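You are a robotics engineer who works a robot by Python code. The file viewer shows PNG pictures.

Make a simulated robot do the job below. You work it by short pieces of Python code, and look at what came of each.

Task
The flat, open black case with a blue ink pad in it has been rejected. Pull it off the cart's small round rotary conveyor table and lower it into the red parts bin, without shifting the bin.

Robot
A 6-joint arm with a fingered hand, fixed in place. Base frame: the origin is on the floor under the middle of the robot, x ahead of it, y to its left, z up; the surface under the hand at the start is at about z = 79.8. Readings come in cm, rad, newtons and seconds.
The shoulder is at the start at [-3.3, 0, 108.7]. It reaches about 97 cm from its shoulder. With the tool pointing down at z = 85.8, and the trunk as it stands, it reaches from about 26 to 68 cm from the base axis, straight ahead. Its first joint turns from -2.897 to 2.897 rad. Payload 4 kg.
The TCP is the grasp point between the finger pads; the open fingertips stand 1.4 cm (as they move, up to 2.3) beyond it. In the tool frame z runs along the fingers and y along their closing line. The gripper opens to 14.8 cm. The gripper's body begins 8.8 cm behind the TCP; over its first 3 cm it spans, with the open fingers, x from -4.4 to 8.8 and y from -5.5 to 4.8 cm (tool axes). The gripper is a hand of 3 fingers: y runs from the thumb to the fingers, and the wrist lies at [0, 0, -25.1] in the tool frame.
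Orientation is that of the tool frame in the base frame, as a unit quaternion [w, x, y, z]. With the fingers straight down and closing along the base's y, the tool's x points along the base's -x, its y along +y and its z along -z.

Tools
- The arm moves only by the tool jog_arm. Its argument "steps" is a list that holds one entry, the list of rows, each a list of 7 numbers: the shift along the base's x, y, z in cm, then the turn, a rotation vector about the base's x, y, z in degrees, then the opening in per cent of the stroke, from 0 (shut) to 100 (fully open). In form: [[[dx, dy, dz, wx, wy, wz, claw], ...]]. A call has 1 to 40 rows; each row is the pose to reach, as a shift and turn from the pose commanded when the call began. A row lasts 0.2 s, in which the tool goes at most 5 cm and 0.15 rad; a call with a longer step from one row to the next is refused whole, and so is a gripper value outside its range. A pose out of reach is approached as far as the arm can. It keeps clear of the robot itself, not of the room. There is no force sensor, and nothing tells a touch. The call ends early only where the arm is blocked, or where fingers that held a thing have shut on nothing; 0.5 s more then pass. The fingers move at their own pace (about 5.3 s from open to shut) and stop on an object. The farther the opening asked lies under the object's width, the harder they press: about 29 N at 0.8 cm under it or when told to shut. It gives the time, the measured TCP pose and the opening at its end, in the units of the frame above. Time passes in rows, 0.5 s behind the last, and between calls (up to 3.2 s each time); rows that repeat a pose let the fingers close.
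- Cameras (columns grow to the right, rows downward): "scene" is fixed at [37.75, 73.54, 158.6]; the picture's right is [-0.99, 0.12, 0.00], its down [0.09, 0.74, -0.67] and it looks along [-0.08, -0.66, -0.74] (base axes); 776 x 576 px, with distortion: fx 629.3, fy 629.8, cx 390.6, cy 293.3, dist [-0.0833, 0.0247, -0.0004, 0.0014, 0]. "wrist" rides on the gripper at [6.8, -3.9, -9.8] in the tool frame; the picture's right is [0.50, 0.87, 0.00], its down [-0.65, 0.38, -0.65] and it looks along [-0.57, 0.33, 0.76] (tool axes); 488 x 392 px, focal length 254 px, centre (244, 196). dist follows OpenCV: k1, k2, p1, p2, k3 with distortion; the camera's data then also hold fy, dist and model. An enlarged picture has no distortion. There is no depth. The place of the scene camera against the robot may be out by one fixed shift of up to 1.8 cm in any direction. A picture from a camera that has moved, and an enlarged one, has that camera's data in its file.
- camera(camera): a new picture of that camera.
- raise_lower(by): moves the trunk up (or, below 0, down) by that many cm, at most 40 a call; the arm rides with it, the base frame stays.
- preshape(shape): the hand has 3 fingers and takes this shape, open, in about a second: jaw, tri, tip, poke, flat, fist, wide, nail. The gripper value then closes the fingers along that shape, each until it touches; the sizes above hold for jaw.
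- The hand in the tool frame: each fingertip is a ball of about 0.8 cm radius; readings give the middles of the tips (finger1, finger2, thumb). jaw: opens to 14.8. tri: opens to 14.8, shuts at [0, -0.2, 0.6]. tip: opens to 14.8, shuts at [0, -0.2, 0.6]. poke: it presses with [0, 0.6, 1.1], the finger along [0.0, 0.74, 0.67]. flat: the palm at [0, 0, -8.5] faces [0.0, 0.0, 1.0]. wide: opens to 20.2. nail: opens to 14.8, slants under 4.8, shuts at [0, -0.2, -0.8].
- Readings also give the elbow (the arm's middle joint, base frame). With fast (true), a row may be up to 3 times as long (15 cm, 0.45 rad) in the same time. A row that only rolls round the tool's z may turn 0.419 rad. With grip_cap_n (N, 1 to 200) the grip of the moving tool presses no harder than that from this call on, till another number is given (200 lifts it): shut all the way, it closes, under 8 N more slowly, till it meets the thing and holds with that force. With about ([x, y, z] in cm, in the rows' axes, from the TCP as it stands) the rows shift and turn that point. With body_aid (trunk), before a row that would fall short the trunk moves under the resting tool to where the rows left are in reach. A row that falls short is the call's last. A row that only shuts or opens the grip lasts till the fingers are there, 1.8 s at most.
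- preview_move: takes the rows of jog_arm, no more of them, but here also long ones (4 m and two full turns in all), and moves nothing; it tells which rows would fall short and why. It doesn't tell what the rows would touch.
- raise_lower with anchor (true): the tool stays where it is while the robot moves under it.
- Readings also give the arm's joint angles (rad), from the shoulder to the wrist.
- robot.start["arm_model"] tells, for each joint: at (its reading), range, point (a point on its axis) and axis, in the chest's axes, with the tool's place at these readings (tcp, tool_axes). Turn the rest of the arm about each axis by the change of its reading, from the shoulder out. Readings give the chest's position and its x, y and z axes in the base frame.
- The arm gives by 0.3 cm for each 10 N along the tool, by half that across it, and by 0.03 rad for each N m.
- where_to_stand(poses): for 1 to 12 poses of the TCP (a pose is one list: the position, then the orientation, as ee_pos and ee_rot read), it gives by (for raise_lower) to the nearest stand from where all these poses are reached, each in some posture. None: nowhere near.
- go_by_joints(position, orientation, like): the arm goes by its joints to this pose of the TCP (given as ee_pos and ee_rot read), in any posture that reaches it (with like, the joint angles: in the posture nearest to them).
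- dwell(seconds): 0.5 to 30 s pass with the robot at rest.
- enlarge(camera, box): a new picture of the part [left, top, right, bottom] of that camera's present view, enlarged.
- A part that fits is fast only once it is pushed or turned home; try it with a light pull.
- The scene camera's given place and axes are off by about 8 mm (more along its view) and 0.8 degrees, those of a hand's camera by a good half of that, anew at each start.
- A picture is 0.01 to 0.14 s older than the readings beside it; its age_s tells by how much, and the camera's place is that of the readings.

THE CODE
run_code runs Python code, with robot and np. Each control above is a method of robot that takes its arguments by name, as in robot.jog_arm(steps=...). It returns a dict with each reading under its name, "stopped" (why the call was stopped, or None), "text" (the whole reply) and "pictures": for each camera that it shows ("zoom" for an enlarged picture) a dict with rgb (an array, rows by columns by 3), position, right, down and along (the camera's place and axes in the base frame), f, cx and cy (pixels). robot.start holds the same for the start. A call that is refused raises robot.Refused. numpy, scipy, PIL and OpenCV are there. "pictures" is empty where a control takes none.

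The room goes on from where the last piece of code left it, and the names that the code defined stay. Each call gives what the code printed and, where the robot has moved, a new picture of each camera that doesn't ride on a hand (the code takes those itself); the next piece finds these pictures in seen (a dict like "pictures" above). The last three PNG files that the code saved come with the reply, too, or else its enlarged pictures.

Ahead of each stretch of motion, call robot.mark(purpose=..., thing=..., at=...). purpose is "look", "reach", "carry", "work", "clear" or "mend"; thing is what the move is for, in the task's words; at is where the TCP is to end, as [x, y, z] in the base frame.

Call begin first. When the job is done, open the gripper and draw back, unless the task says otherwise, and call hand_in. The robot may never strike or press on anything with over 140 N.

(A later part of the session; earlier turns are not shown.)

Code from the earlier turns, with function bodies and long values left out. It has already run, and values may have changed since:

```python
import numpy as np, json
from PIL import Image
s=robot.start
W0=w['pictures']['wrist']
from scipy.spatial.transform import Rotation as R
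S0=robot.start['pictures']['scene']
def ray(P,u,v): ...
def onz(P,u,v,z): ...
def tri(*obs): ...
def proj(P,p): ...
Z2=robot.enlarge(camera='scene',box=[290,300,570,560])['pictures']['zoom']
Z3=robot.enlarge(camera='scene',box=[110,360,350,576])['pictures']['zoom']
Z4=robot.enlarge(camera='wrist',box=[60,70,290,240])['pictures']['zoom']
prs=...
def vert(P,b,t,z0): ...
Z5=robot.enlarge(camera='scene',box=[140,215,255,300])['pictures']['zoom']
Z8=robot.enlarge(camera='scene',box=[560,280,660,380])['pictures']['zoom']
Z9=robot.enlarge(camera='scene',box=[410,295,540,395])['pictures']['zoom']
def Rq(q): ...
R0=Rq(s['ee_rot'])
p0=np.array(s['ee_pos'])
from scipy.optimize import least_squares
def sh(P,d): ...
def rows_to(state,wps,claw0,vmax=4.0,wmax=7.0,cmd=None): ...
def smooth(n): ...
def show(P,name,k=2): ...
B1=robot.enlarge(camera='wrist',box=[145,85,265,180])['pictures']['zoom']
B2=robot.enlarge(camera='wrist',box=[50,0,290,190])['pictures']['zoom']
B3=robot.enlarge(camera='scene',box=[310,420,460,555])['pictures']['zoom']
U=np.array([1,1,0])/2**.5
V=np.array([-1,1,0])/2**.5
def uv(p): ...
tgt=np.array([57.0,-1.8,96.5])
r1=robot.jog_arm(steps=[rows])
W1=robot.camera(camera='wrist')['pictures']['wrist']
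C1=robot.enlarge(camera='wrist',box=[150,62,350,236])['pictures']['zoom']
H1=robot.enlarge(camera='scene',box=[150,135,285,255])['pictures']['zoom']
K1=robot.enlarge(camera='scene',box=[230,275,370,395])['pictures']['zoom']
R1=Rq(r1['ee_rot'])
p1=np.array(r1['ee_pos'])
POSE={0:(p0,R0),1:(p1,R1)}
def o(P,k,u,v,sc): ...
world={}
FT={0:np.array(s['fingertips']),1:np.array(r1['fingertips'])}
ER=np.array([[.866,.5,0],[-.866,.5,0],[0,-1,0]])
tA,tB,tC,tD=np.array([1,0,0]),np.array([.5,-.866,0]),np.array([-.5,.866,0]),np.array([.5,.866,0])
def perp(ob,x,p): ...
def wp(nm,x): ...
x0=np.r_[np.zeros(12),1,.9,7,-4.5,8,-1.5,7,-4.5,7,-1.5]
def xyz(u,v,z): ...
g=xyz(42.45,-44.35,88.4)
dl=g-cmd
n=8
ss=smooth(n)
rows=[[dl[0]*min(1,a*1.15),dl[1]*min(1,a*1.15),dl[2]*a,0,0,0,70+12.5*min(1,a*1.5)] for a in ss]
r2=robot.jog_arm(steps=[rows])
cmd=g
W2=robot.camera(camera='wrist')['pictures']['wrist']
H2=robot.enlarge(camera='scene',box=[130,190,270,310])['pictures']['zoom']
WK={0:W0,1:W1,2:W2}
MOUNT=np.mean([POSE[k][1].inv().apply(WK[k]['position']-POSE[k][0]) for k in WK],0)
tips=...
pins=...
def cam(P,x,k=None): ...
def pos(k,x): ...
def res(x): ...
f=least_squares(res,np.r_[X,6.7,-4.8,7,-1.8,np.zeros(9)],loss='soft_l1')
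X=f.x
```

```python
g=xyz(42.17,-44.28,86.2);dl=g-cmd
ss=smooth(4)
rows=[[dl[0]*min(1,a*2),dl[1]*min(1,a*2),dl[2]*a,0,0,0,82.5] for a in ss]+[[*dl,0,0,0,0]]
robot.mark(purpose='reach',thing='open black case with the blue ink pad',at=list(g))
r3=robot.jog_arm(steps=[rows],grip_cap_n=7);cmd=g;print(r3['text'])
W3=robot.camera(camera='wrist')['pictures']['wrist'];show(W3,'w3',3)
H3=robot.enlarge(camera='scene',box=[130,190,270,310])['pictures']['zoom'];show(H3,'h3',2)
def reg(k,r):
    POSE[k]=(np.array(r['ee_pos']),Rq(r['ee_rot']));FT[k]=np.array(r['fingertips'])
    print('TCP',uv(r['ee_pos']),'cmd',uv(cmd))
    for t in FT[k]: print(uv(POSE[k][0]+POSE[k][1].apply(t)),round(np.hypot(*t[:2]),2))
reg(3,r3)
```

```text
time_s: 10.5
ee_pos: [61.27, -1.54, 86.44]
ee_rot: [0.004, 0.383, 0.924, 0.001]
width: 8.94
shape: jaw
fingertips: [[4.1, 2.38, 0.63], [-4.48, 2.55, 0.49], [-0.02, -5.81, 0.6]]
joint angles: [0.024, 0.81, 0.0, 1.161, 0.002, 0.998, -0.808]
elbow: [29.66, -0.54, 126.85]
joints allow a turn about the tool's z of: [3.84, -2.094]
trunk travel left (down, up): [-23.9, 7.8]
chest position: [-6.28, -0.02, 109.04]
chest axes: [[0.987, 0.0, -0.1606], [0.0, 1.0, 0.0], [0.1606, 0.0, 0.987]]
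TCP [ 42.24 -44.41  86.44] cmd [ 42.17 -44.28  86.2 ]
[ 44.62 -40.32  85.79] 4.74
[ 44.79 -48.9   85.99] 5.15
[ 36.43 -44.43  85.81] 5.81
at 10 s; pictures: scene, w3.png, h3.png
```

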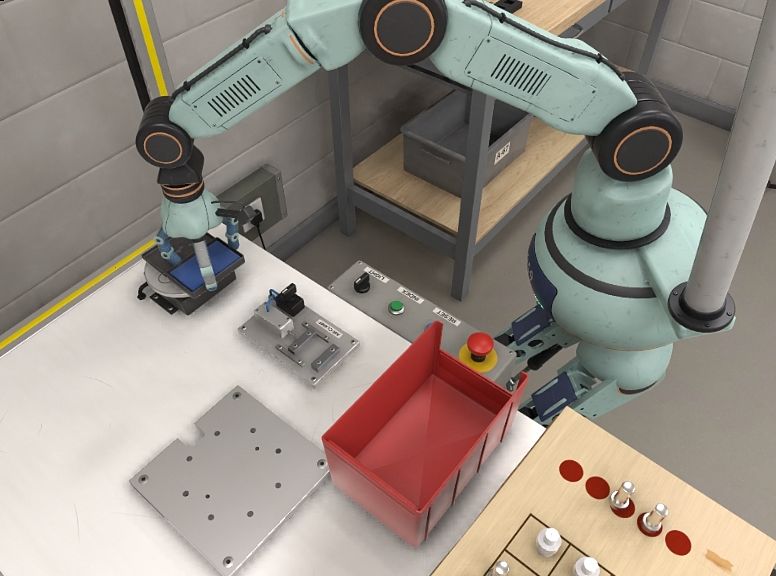

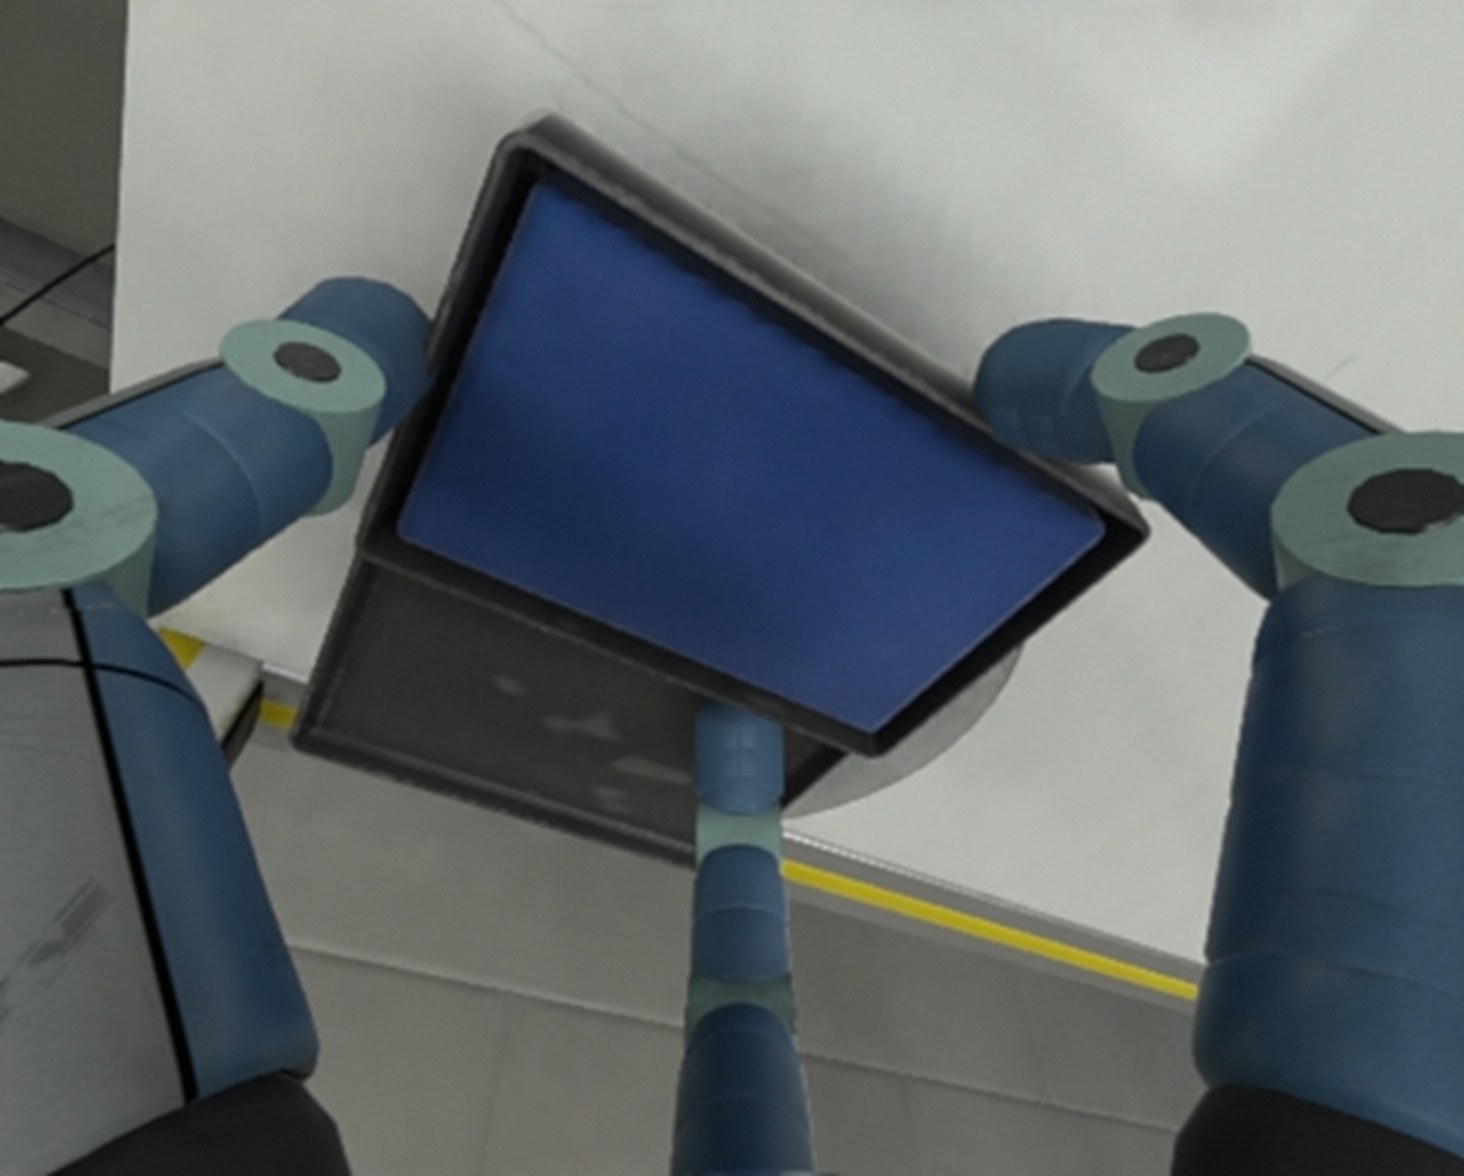

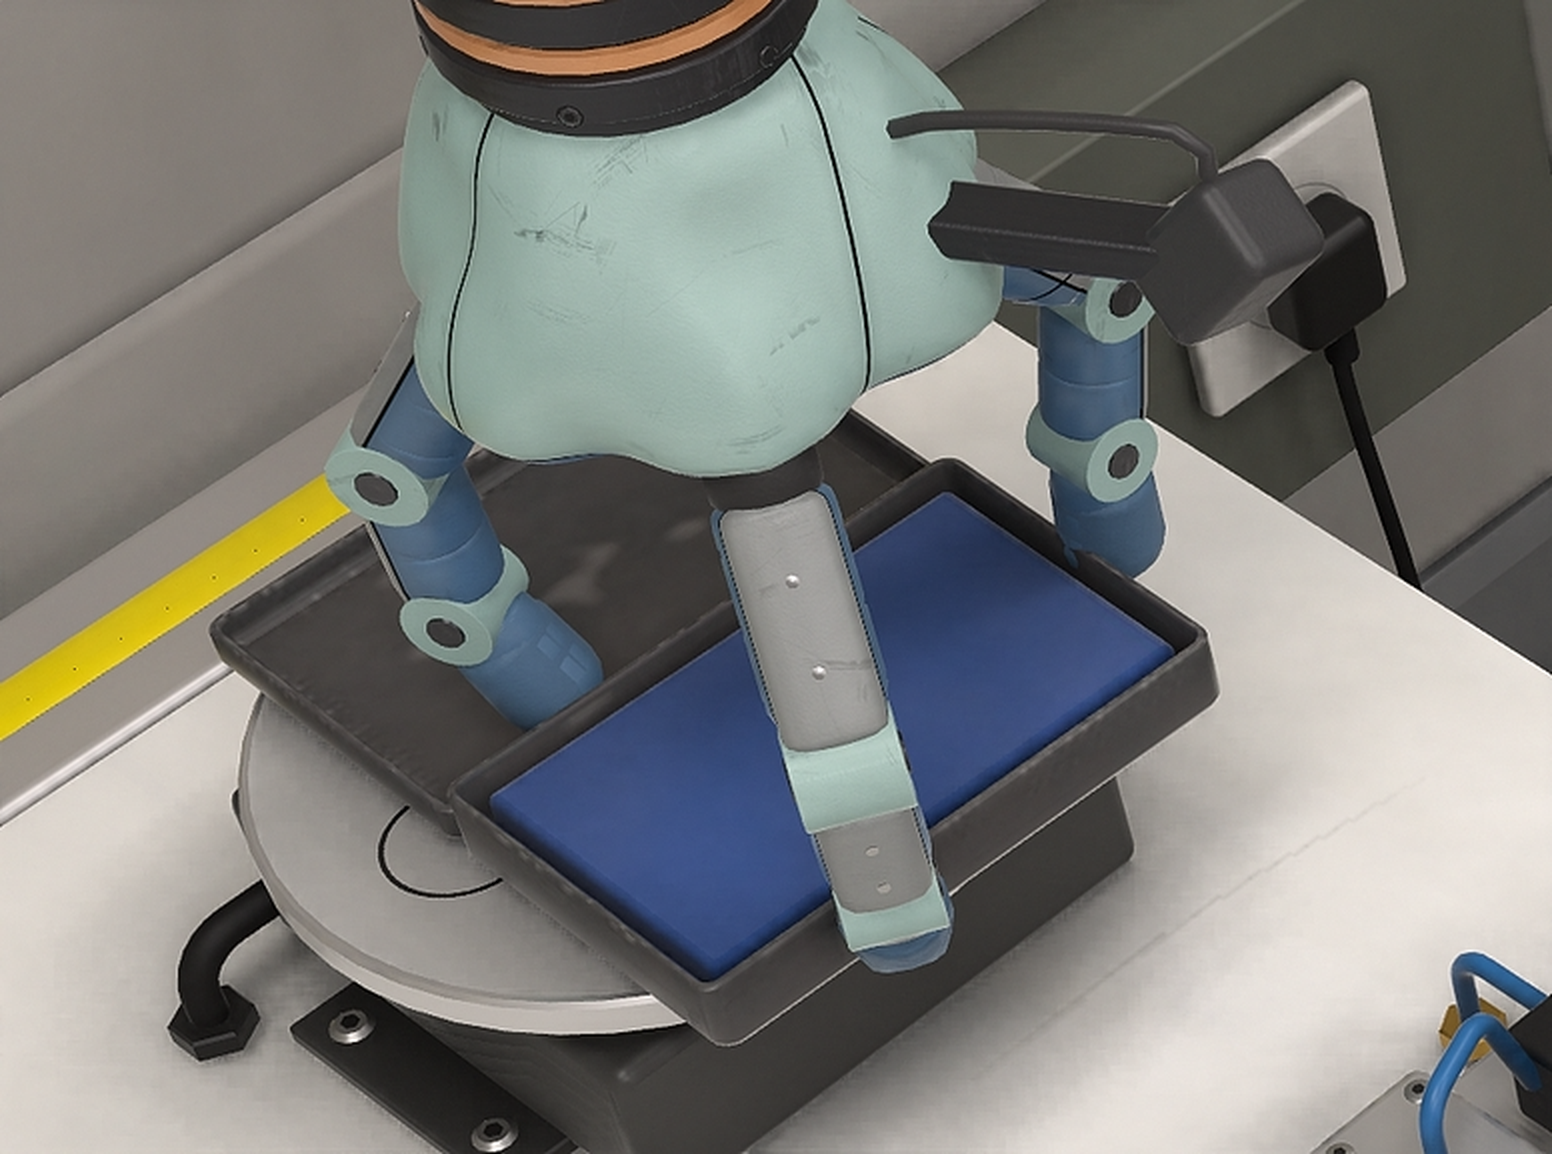

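```python
g=cmd+np.array([0,0,2.5]);dl=g-cmd
rows=[[0,0,z,0,0,0,0] for z in (0.3,0.8,1.5,2.1,2.5)]
robot.mark(purpose='carry',thing='open black case with the blue ink pad',at=list(g))
r4=robot.jog_arm(steps=[rows],grip_cap_n=9);cmd=g;print(r4['text'])
W4=robot.camera(camera='wrist')['pictures']['wrist'];show(W4,'w4',3)
H4=robot.enlarge(camera='scene',box=[130,190,270,310])['pictures']['zoom'];show(H4,'h4',2)
reg(4,r4)
B4=robot.enlarge(camera='scene',box=[400,310,545,445])['pictures']['zoom'];show(B4,'b4',2)
```

```text
time_s: 11.8
ee_pos: [61.22, -1.74, 88.81]
ee_rot: [0.0, 0.384, 0.923, -0.002]
width: 8.77
shape: jaw
fingertips: [[3.95, 2.38, 0.55], [-4.38, 2.65, 0.57], [-0.04, -5.61, 0.66]]
joint angles: [0.024, 0.787, 0.0, 1.136, 0.003, 1.059, -0.808]
elbow: [29.25, -0.63, 127.52]
joints allow a turn about the tool's z of: [3.84, -2.094]
trunk travel left (down, up): [-23.9, 7.8]
chest position: [-6.23, -0.02, 109.04]
chest axes: [[0.9869, 0.0, -0.1611], [0.0, 1.0, 0.0], [0.1611, 0.0, 0.9869]]
TCP [ 42.06 -44.52  88.81] cmd [ 42.17 -44.28  88.7 ]
[ 44.45 -40.58  88.25] 4.61
[ 44.69 -48.91  88.24] 5.12
[ 36.45 -44.54  88.17] 5.61
at 12 s; pictures: scene, w4.png, h4.png, b4.png
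```

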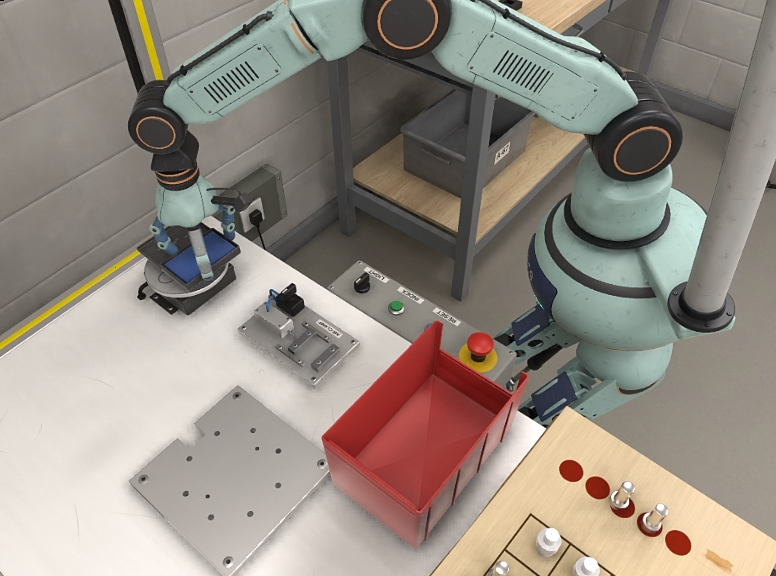

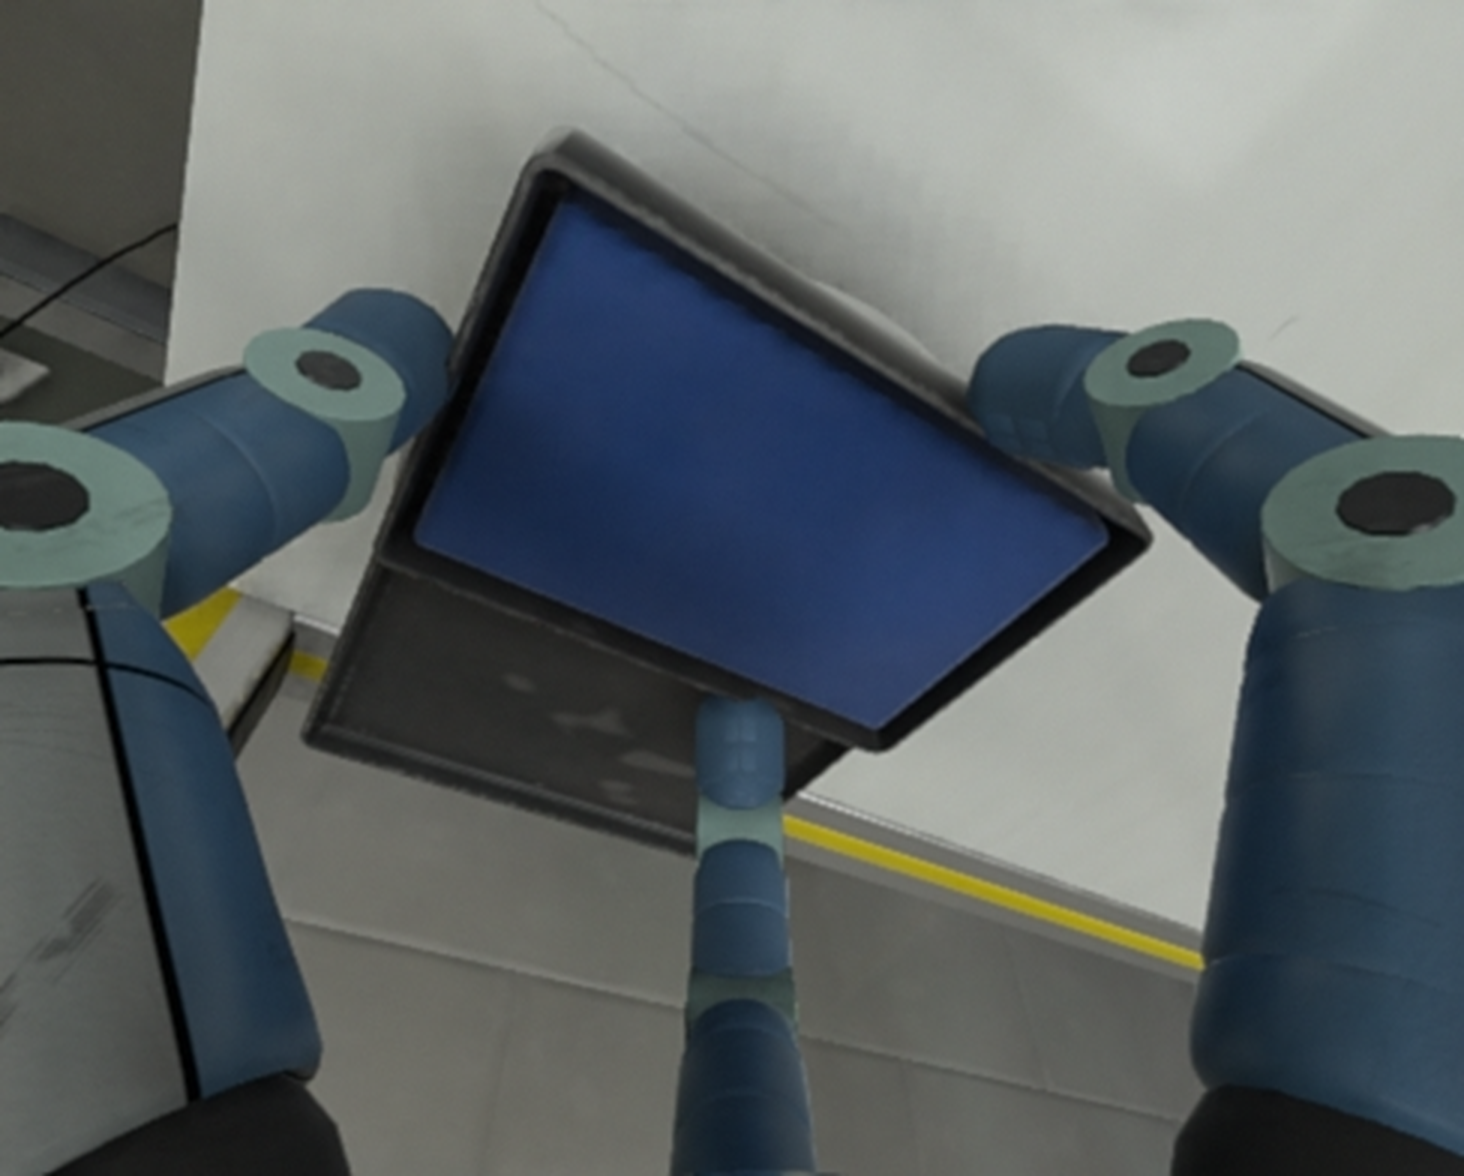

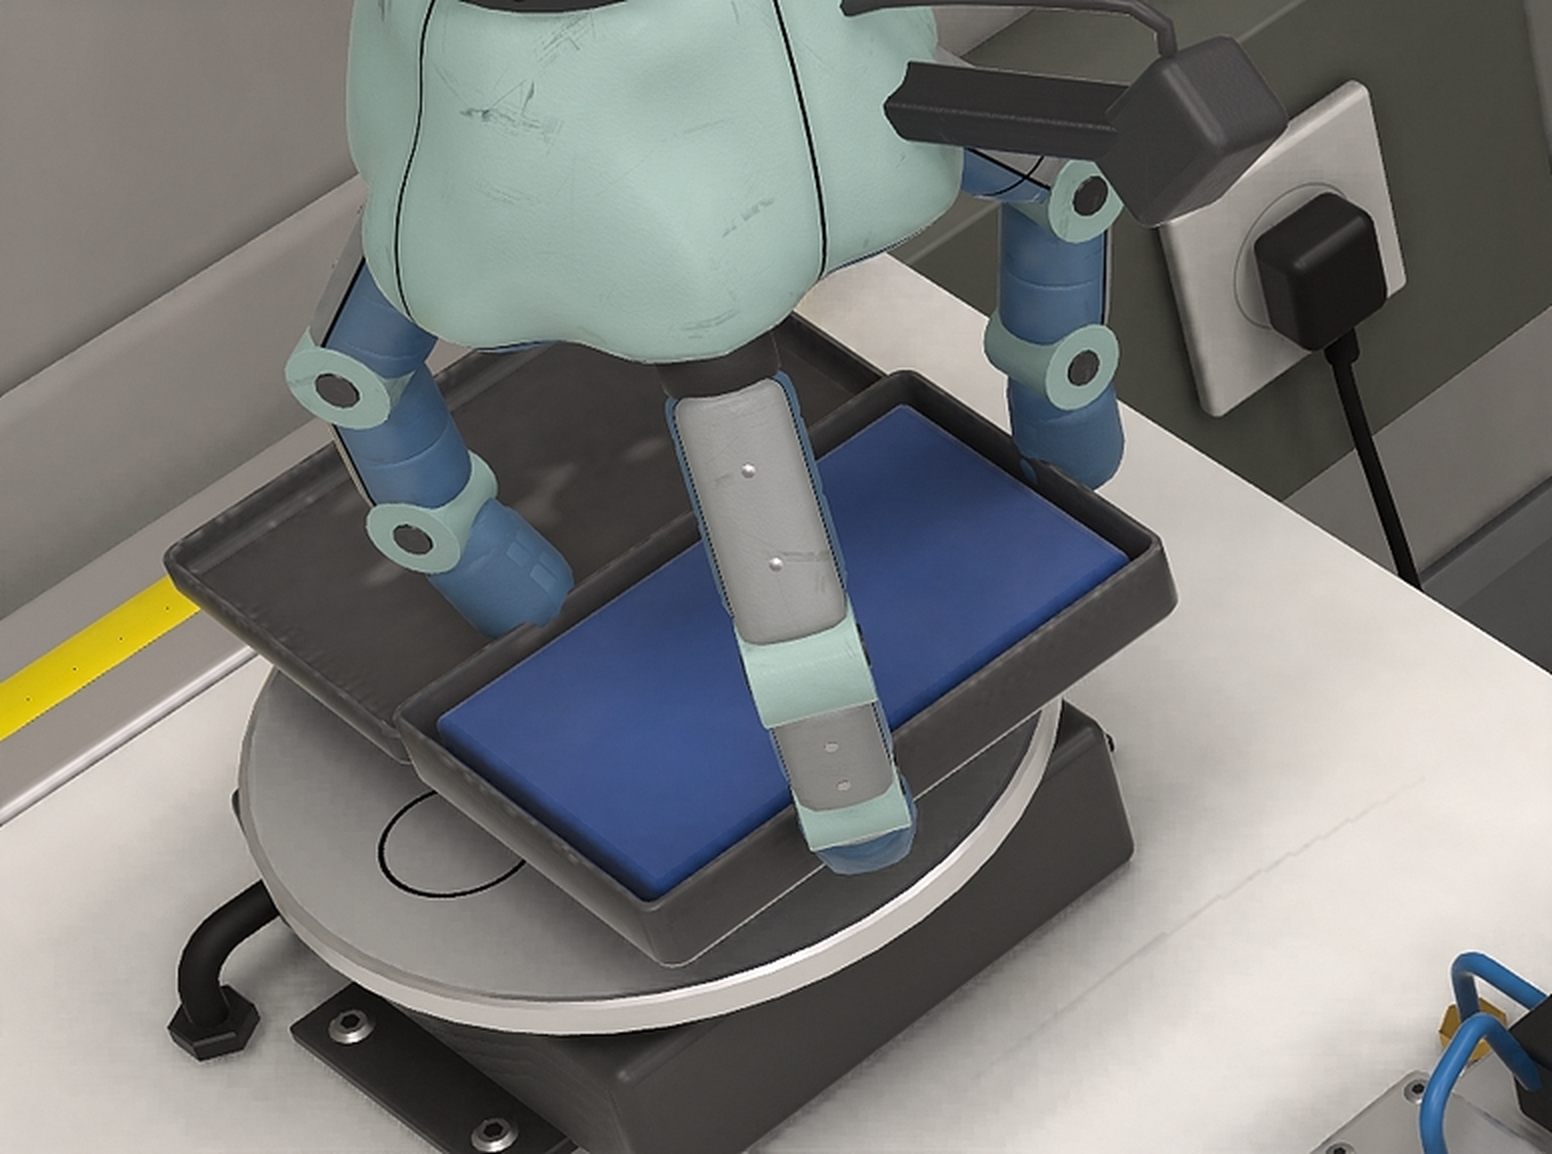

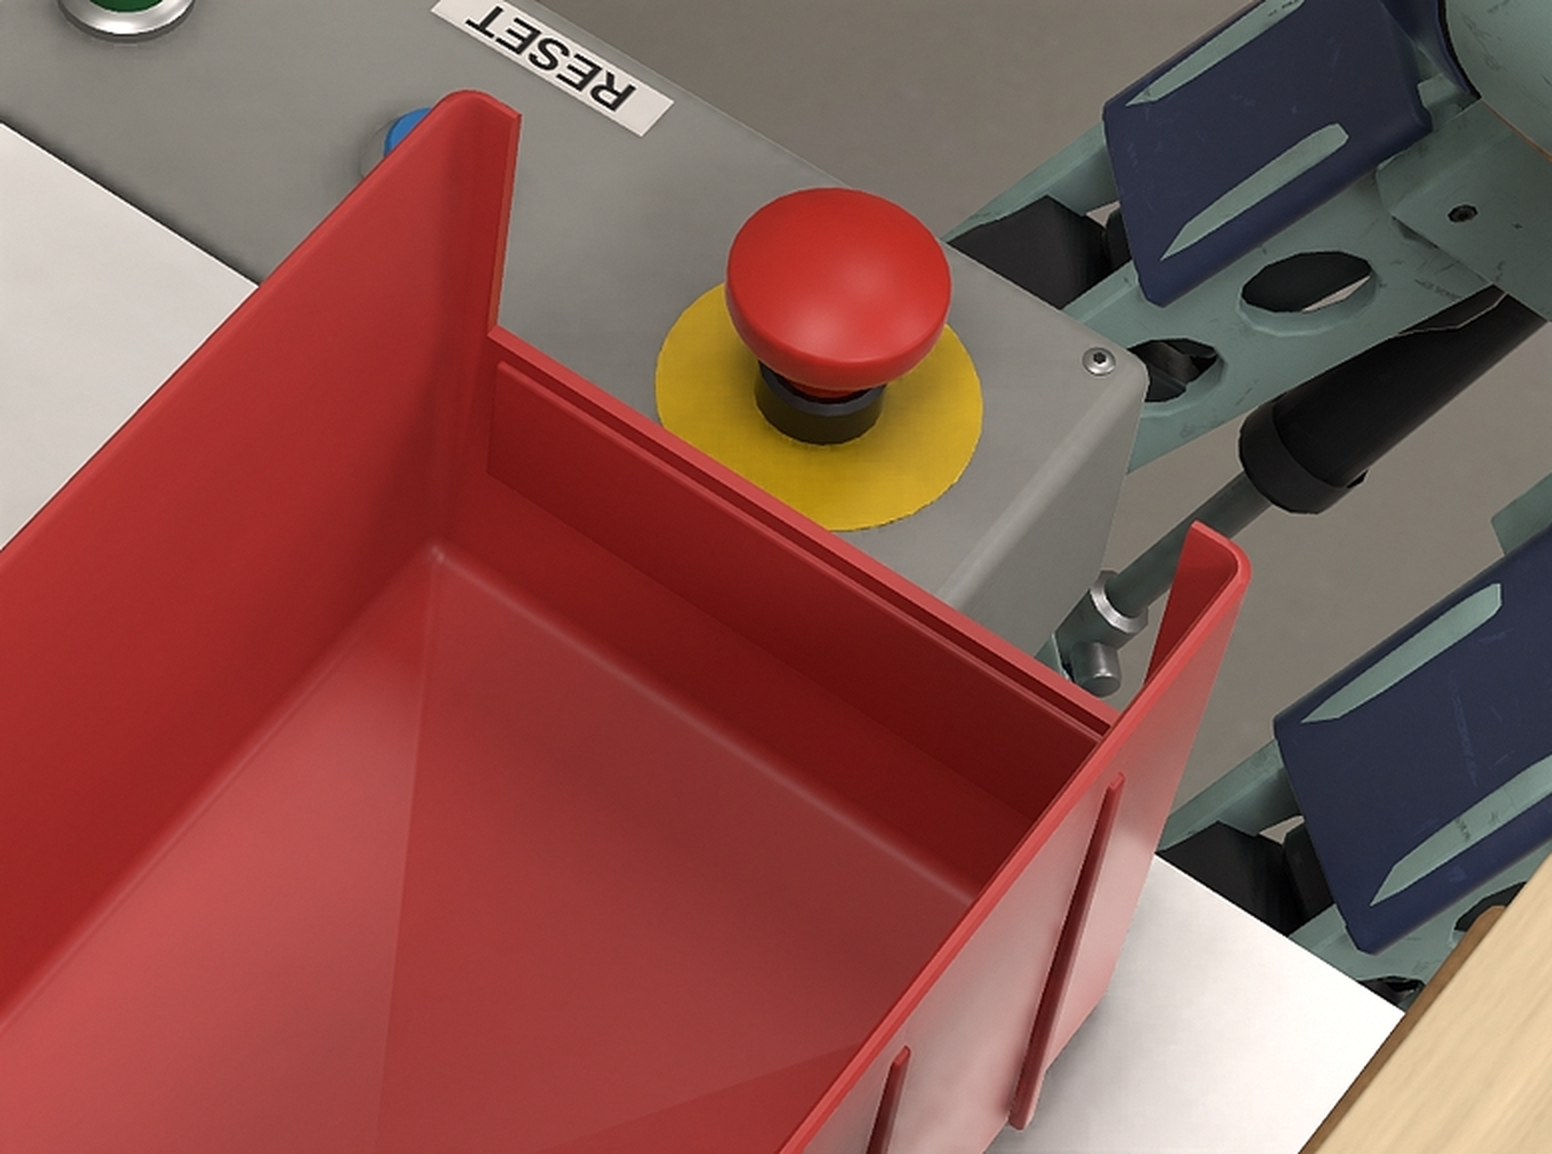

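```python
names=['spot','spot2','blueT','blueL','padRbot','padB','hingeB','hingeT','padR','lidL','lidT']
CM={n:wp(n,X)[0] for n in names}
c0=xyz(42.0,-44.4,86.2);Rg=R.from_euler('z',-45,degrees=True)*R.from_quat([0,1,0,0])
CT={n:Rg.inv().apply(p-c0) for n,p in CM.items()}
hull=[Rg.inv().apply(xyz(u,v,z)-c0) for u in(36.5,47.42) for v,z in((-40.8,84.55),(-40.8,86.08),(-47.98,86.08),(-55.18,85.32),(-55.18,84.55))]
hull=np.array(hull)
def fitcase(k,obs):
    def rs(y):
        return np.concatenate([perp(b,X,POSE[k][0]+POSE[k][1].apply(R.from_rotvec(y[3:6]).apply(CT[n])+y[:3]))/(.05 if b[1] is not None else .2) for n,b in obs])
    f=least_squares(rs,np.zeros(6));y=f.x;print('cost',f.cost,y[:3],np.degrees(y[3:]))
    return R.from_rotvec(y[3:]).apply(hull)+y[:3]
ob=[(n,o(W4,4,*b,3)) for n,b in [('spot',(519,682)),('blueT',(415,541)),('blueL',(877,729)),('padRbot',(572,127)),('padB',(1153,540)),('hingeB',(879,752)),('hingeT',(376,555)),('padR',(531,160)),('lidT',(303,742))]]
ob+=[(n,o(H4,None,*b,2)) for n,b in [('blueT',(906,404)),('blueL',(437,724)),('padB',(652,911)),('hingeB',(395,718)),('hingeT',(908,370)),('padR',(1161,541)),('lidL',(164,558))]]
HT=fitcase(4,ob);print(HT)
def Z_(P,k,u,v,sc,z): b=o(P,k,u,v,sc);return uv(onz(cam(P,X,k),b[2],b[3],z))
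def T_(*bs): p,e=tri(*[(cam(b[0],X,b[1]),b[2],b[3]) for b in bs]);return uv(p),e
print(T_(o(B3,None,247,152,2),o(B1,0,195,993,3)),T_(o(B3,None,1066,789,2),o(B1,0,1306,735,3)))
for zr in(92.6,):
  print('L rim out',Z_(B4,None,0,550,2,zr),Z_(B4,None,440,100,2,zr),Z_(B3,None,255,128,2,zr),Z_(B2,0,92,0,3,zr),Z_(B2,0,660,988,3,zr))
  print('R rim in',Z_(B4,None,778,1153,2,zr),Z_(B4,None,1232,578,2,zr),Z_(B3,None,1085,755,2,zr),Z_(B2,0,993,0,3,zr),Z_(B2,0,1222,850,3,zr))
  print('front',Z_(B4,None,515,122,2,zr),Z_(B4,None,1192,530,2,zr),'ledge',Z_(B3,None,700,455,2,zr-1))
for zf in(80.1,80.5): print('floor',Z_(B4,None,436,550,2,zf),Z_(B4,None,0,1030,2,zf),Z_(B4,None,975,900,2,zf),Z_(B2,0,420,0,3,zf),Z_(B2,0,778,778,3,zf))
print('wood',Z_(S0,None,568,406,1,97.1),Z_(S0,None,434,575,1,97.1),Z_(W0,0,563,0,2,97.1))
```

```text
cost 4.1873868469994076 [-0.18  0.58  0.3 ] [1.57 1.52 1.73]
[[  3.63  -4.86   1.71]
 [  3.59  -4.81   0.18]
 [ -3.59  -5.03   0.36]
 [-10.76  -5.27   1.31]
 [-10.74  -5.29   2.08]
 [  3.3    6.06   2.01]
 [  3.26   6.1    0.48]
 [ -3.91   5.88   0.67]
 [-11.09   5.64   1.62]
 [-11.07   5.62   2.39]]
(array([55.56, -5.17, 92.56]), [0.00601579157544957, 0.006015791575438984]) (array([55.59,  9.28, 92.51]), [0.010153771731082973, 0.01015377173107145])
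L rim out [44.27 -5.33 92.6 ] [33.23 -5.33 92.6 ] [55.23 -5.33 92.6 ] [34.55 -5.29 92.6 ] [54.79 -5.25 92.6 ]
R rim in [45.23  9.24 92.6 ] [33.23  9.23 92.6 ] [55.11  9.24 92.6 ] [38.39  9.29 92.6 ] [54.65  9.23 92.6 ]
front [32.85 -4.13 92.6 ] [32.86  8.32 92.6 ] ledge [54.71  2.38 91.6 ]
floor [33.02 -4.86 80.1 ] [45.19 -4.83 80.1 ] [33.03  6.4  80.1 ] [35.37 -4.89 80.1 ] [55.27 -4.97 80.1 ]
floor [33.25 -4.71 80.5 ] [45.36 -4.68 80.5 ] [33.26  6.49 80.5 ] [35.39 -4.73 80.5 ] [55.12 -4.81 80.5 ]
wood [36.64 15.97 97.1 ] [61.16 15.12 97.1 ] [39.79 15.63 97.1 ]
at 12 s; pictures: none, as the robot has not moved
```

```python
Rcmd=R.from_euler('z',-45,degrees=True)*R.from_quat([0,1,0,0])
def Rbin(t,yaw=91.7,pitch=1.5): return R.from_rotvec(-U*np.radians(t))*R.from_rotvec(-V*np.radians(pitch))*R.from_euler('z',yaw-45,degrees=True)*R.from_quat([0,1,0,0])
def report(p,Rr,HT,kn=6.72):
    q=np.array([uv(p+Rr.apply(h)) for h in HT]);k=uv(p+Rr.apply([0,-kn,-4.82]))
    print(q[[0,4,5,9,6,8]],'knuckle outer v',round(k[1]-.95,2),'z',round(k[2],2),'clear L',round(k[1]-.95+4.98,2),'R',round(9.0-q[:,1].max(),2))
Rt=Rbin(8);report(xyz(41.8,2.5,83.2),Rt,HT)
g=xyz(41.8,2.5,96.8);dl=g-cmd
n=22;t=np.arange(1,n+1)/n
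sm=lambda a:(lambda b:b*b*(3-2*b))(np.clip(a,0,1))
rows=[]
for a in t:
    h=sm((a-.03)/.94);z=10.3*sm(a/.45)+(dl[2]-10.3)*sm((a-.75)/.25)
    w=sm((a-.45)/.55)
    Rr=Rbin(8*w,91.7*sm((a-.1)/.85),1.5*w)
    rows.append([dl[0]*h,dl[1]*h,z,*np.degrees((Rr*Rcmd.inv()).as_rotvec()),0])
    q=np.array([uv(cmd+rows[-1][:3]+Rr.apply(hh)) for hh in HT]);print(q.min(0),q.max(0))
print(robot.preview_move(steps=[rows])['text'])
```

```text
[[38.37 -2.66 82.11]
 [52.75 -2.67 82.11]
 [38.37  8.1  80.29]
 [52.75  8.09 80.29]
 [38.37  8.36 81.8 ]
 [52.75  8.22 81.05]] knuckle outer v -4.43 z 88.91 clear L 0.55 R 0.64
[ 36.88 -55.33  86.61] [ 48.27 -40.62  88.82]
[ 36.87 -54.8   87.41] [ 48.26 -40.09  89.61]
[ 36.96 -53.66  88.58] [ 48.23 -39.03  90.79]
[ 37.14 -51.99  90.  ] [ 48.24 -37.46  92.21]
[ 36.94 -50.19  91.54] [ 48.81 -35.09  93.75]
[ 36.71 -48.04  93.08] [ 49.56 -32.25  95.29]
[ 36.46 -45.55  94.48] [ 50.41 -29.03  96.69]
[ 36.23 -42.72  95.62] [ 51.3  -25.53  97.83]
[ 36.06 -39.57  96.38] [ 52.17 -21.86  98.58]
[ 35.96 -36.13  96.62] [ 52.94 -18.12  98.82]
[ 35.95 -32.43  96.64] [ 53.58 -14.4   98.82]
[ 36.04 -28.56  96.67] [ 54.04 -10.77  98.83]
[ 36.23 -24.58  96.7 ] [54.29 -7.32 98.85]
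[ 36.51 -20.6   96.7 ] [54.36 -4.11 98.89]
[ 36.84 -16.73  96.62] [54.24 -1.19 98.97]
[ 37.2  -13.08  96.5 ] [54.    1.4  99.07]
[37.56 -9.8  96.34] [53.67  3.63 99.12]
[37.89 -7.   95.89] [53.33  5.46 98.85]
[38.15 -4.81 95.26] [53.03  6.88 98.36]
[38.31 -3.35 94.61] [52.82  7.85 97.83]
[38.36 -2.71 94.1 ] [52.75  8.33 97.4 ]
[38.37 -2.67 93.89] [52.75  8.36 97.22]
every row is in reach
fingertips at the last pose, as now bent (base frame): [[23.5, 29.9, 95.8], [29.1, 36.2, 96.0], [32.0, 27.4, 97.0]]
at 12 s; pictures: scene
```

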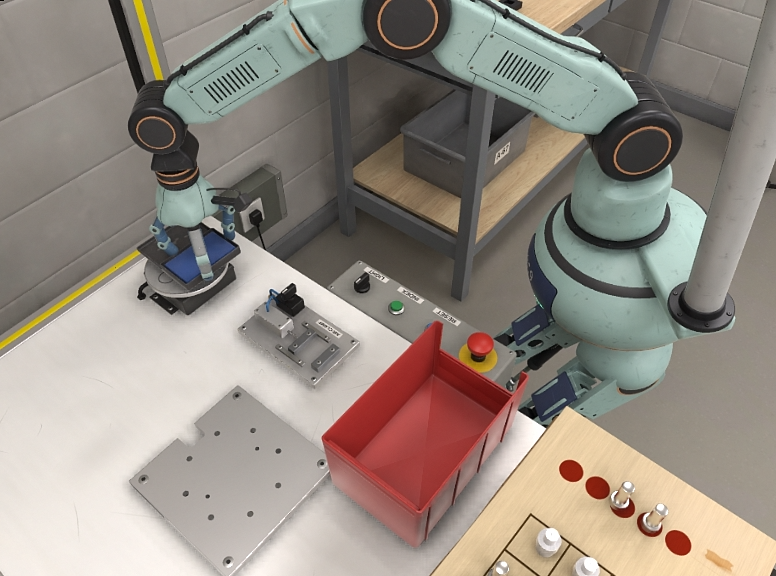

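```python
robot.mark(purpose='carry',thing='open black case with the blue ink pad',at=list(g))
r5=robot.jog_arm(steps=[rows]);cmd=g;Rcmd=Rt;print(r5['text'])
W5=robot.camera(camera='wrist')['pictures']['wrist'];show(W5,'w5',3)
H5=robot.enlarge(camera='scene',box=[310,310,550,530])['pictures']['zoom'];show(H5,'h5',2)
reg(5,r5)
```

```text
time_s: 16.7
ee_pos: [27.93, 31.38, 96.91]
ee_rot: [0.04, -0.398, 0.915, -0.058]
width: 8.71
shape: jaw
fingertips: [[4.03, 2.44, 0.54], [-4.31, 2.71, 0.59], [-0.08, -5.45, 0.57]]
joint angles: [-0.913, 0.234, 0.0, 1.998, -0.368, 0.831, -1.232]
elbow: [10.02, 9.73, 142.77]
joints allow a turn about the tool's z of: [4.189, -1.745]
trunk travel left (down, up): [-23.9, 7.8]
chest position: [-6.23, -0.01, 109.04]
chest axes: [[0.9869, 0.0, -0.161], [0.0, 1.0, -0.0001], [0.161, 0.0001, 0.9869]]
TCP [41.94  2.44 96.91] cmd [41.8  2.5 96.8]
[37.85  4.63 95.93] 4.71
[46.17  5.2  96.07] 5.09
[42.22 -3.03 97.1 ] 5.45
at 17 s; pictures: scene, w5.png, h5.png
```

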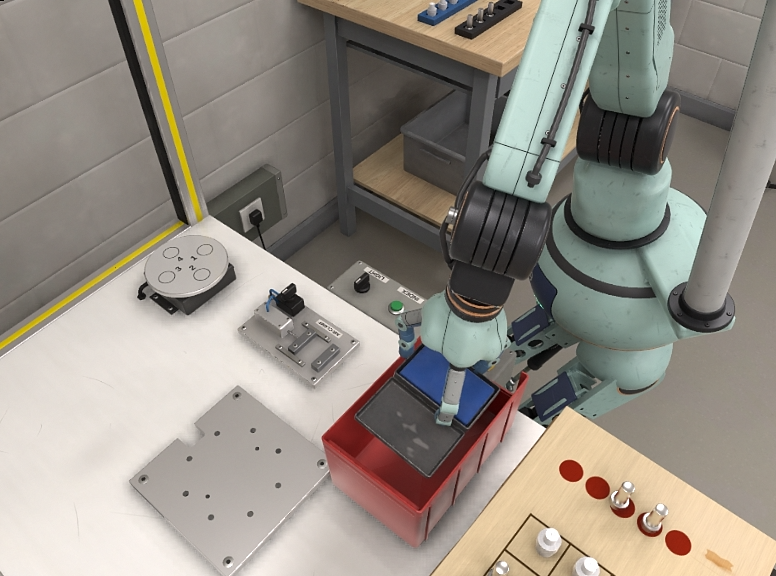

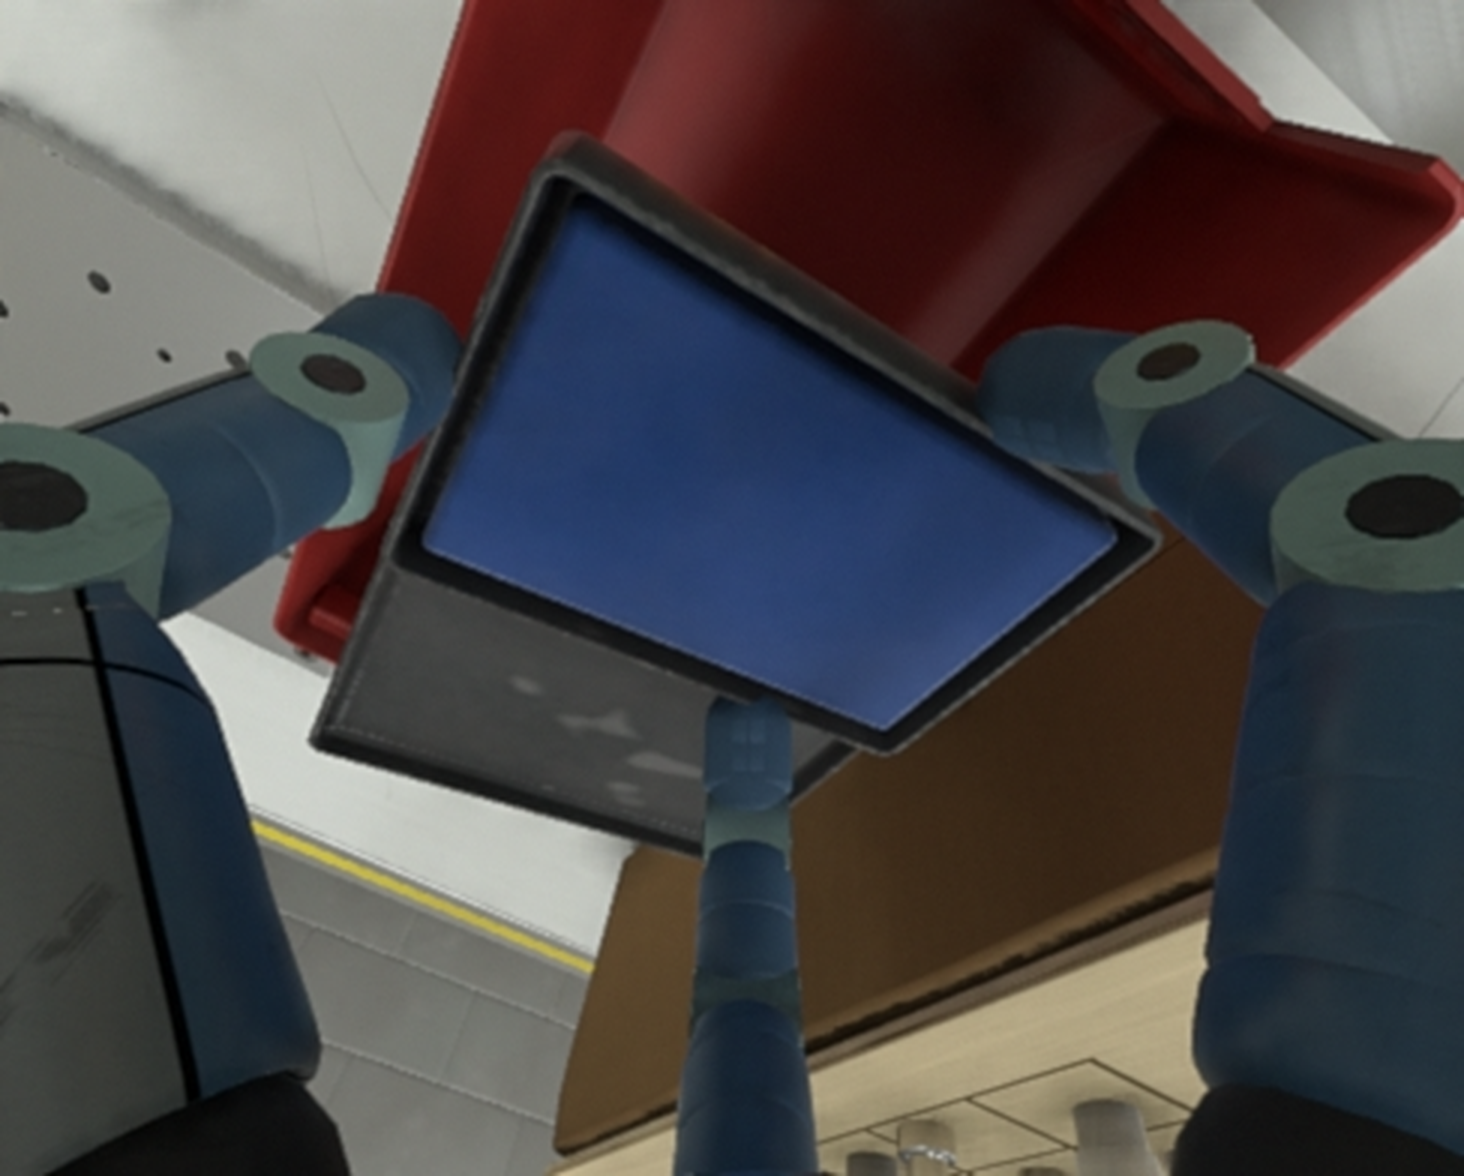

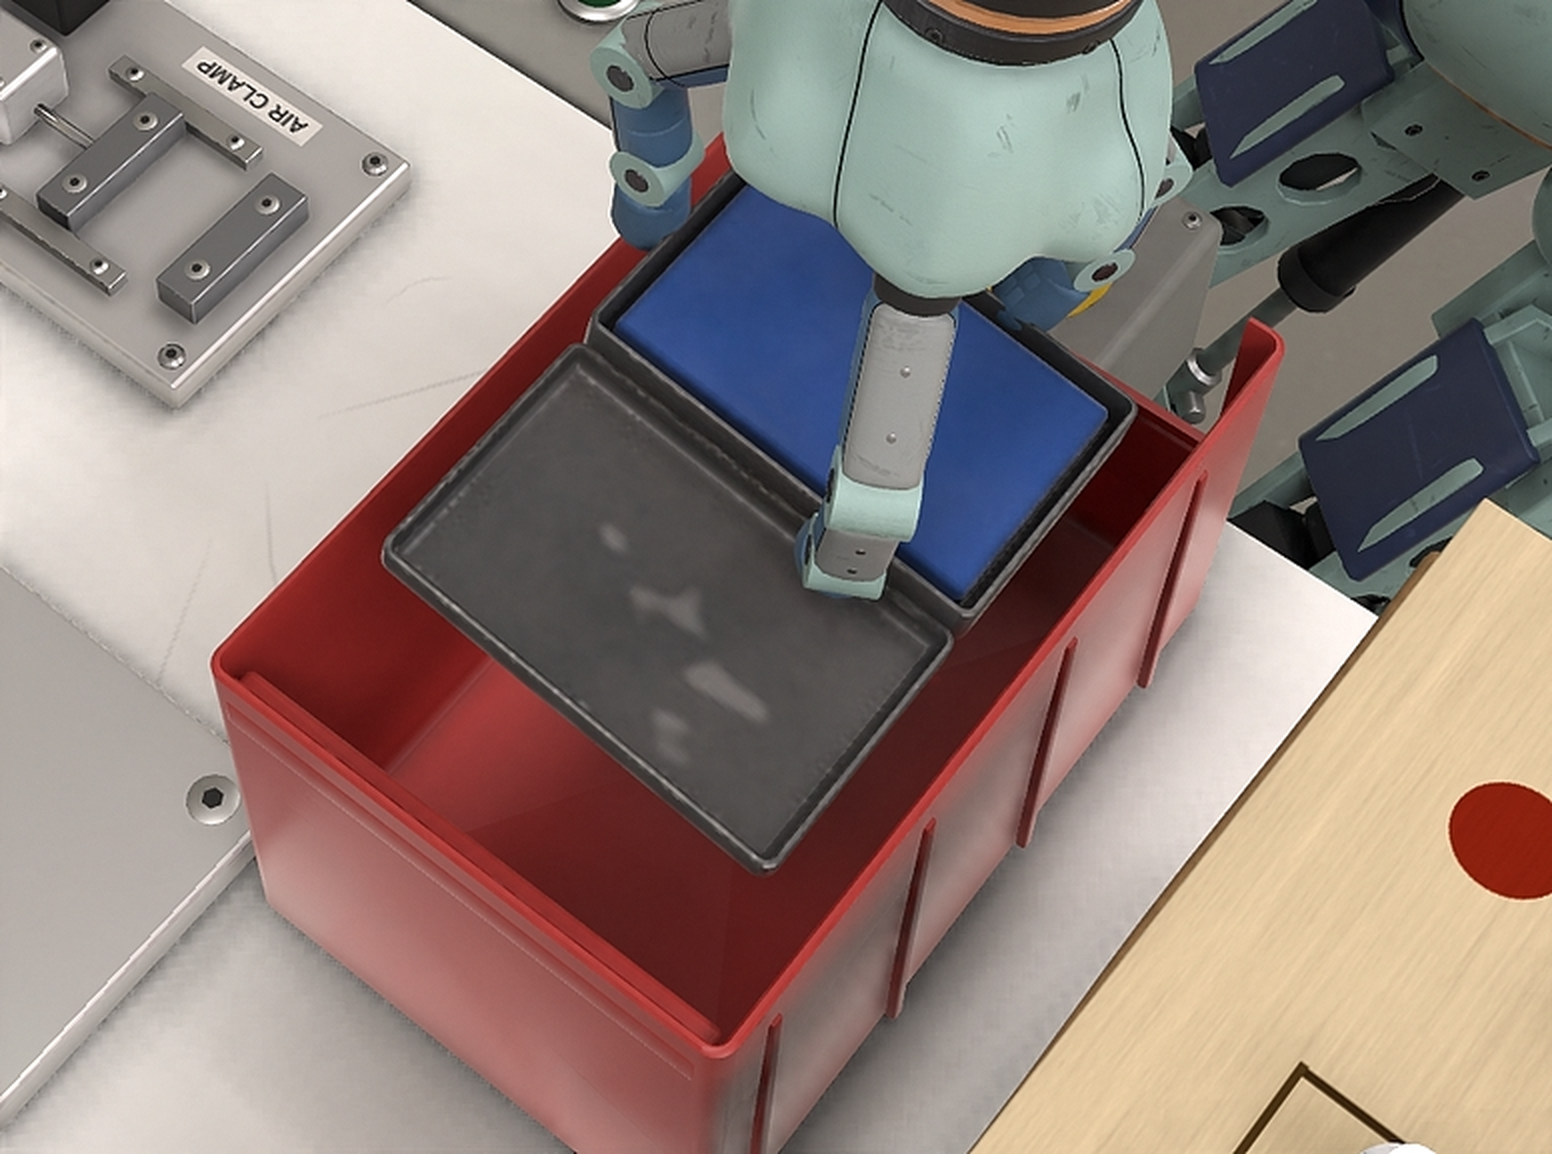

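```python
ob=[(n,o(W5,5,*b,3)) for n,b in [('spot',(526,684)),('blueT',(423,545)),('blueL',(886,731)),('padRbot',(572,128)),('padB',(1163,541)),('hingeB',(888,755)),('hingeT',(384,560)),('padR',(536,166)),('lidT',(309,745))]]
ob+=[(n,o(H5,None,*b,2)) for n,b in [('spot',(613,538)),('spot2',(768,718)),('blueT',(615,320)),('padB',(1138,404)),('hingeB',(964,614)),('hingeT',(590,318)),('lidT',(381,548)),('lidL',(767,871))]]
HT=fitcase(5,ob)
report(*POSE[5],HT)
print('L rim out',Z_(W5,5,463,0,3,92.55),Z_(W5,5,376,290,3,92.55),Z_(W5,5,276,615,3,92.55))
print('R rim out',Z_(W5,5,1284,371,3,92.55),Z_(W5,5,1455,225,3,92.55))
print('tab',T_(o(W5,5,1435,154,3),o(B4,None,1198,521,2)))
for zf in (80.1,80.5): print('floor',Z_(W5,5,1168,122,3,zf),Z_(W5,5,950,360,3,zf),Z_(W5,5,662,0,3,zf),Z_(W5,5,604,135,3,zf))
print('hole',T_(o(W5,5,99,282,3),o(Z3,None,521,236,1)))
# thumb mid pin in the tool frame, from both cameras
def pin(b,k,xpl):
    oo,d=ray(cam(b[0],X,b[1]),b[2],b[3]);oo=POSE[k][1].inv().apply(oo-POSE[k][0]);d=POSE[k][1].inv().apply(d);return oo+d*(xpl-oo[0])/d[0]
print(pin(o(W5,5,30,496,3),5,.93),pin(o(H5,None,620,77,2),5,-.93),pin(o(W5,5,172,520,3),5,.93))
```

```text
cost 4.039942998370342 [-0.08  0.6   0.19] [1.83 2.09 1.45]
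[[38.44 -2.71 95.96]
 [52.82 -2.62 95.89]
 [38.36  8.05 94.11]
 [52.74  8.15 94.04]
 [38.37  8.31 95.62]
 [52.74  8.28 94.8 ]] knuckle outer v -4.5 z 102.61 clear L 0.48 R 0.64
L rim out [38.83 -5.37 92.55] [44.06 -5.34 92.55] [54.47 -5.35 92.55]
R rim out [35.73  9.2  92.55] [32.9   9.15 92.55]
tab (array([32.42,  8.21, 92.21]), [0.025824991259723182, 0.02582499125972707])
floor [33.21  8.75 80.1 ] [41.84  8.5  80.1 ] [38.61 -4.91 80.1 ] [42.5  -4.86 80.1 ]
floor [33.24  8.61 80.5 ] [41.75  8.37 80.5 ] [38.56 -4.84 80.5 ] [42.4  -4.79 80.5 ]
hole (array([ 56.24, -15.76,  81.3 ]), [2.175483166933221, 2.1754831669332346])
[ 0.93 -6.72 -4.79] [-0.93 -6.67 -5.06] [ 0.93 -5.91 -4.52]
at 17 s; pictures: none, as the robot has not moved
```

```python
for i in range(10): print(i,proj(cam(W5,X,5),wp('pl%d'%i,X)[0])*3+1)
print(T_(o(W5,5,99,282,3),o(Z3,None,456,183,1)),T_(o(W5,5,164,355,3),o(Z3,None,467,230,1)))
print(T_(o(W5,5,1091,1060,3),o(H5,None,1302,1069,2)))
print(T_(o(W5,5,276,630,3),o(B3,None,247,152,2)))
F5=robot.enlarge(camera='wrist',box=[290,0,488,150])['pictures']['zoom']
im=(np.clip(F5['rgb']/255.,0,1)**.55*255).astype('uint8');Image.fromarray(im).resize((1464,1176),Image.LANCZOS).save('f5.png')
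print(vert(cam(Z3,X),(384,576),(384,570),80))
for z in(79.8,80.1): print('outer foot',Z_(B3,None,340,540,2,z),Z_(B3,None,1060,1074,2,z),Z_(B3,None,1500,497,2,z))
```

```text
0 [-89.68 119.47]
1 [-55.64 485.42]
2 [306.94 656.81]
3 [ 97.53 287.48]
4 [234.28 364.41]
5 [ -6.11 312.16]
6 [ -2.1  413.18]
7 [ 83.01 514.12]
8 [194.17 569.82]
9 [283.22 557.74]
(array([ 56.86, -18.5 ,  81.1 ]), [0.012057493437579251, 0.012057493437582391]) (array([ 58.41, -15.97,  81.13]), [0.022593785117112696, 0.022593785117101747])
(array([50.25, 19.16, 96.98]), [0.05562673729849616, 0.055626737298502656])
(array([55.46, -5.33, 92.26]), [0.016378767025001826, 0.016378767024998072])
(array([55.99, 46.75, 80.  ]), np.float64(80.61999999999988), np.float64(3.2055629631216815))
outer foot [55.27 -4.97 79.8 ] [54.72  8.99 79.8 ] [43.12  8.98 79.8 ]
outer foot [55.35 -4.86 80.1 ] [54.81  9.05 80.1 ] [43.25  9.04 80.1 ]
at 17 s; pictures: f5.png
```

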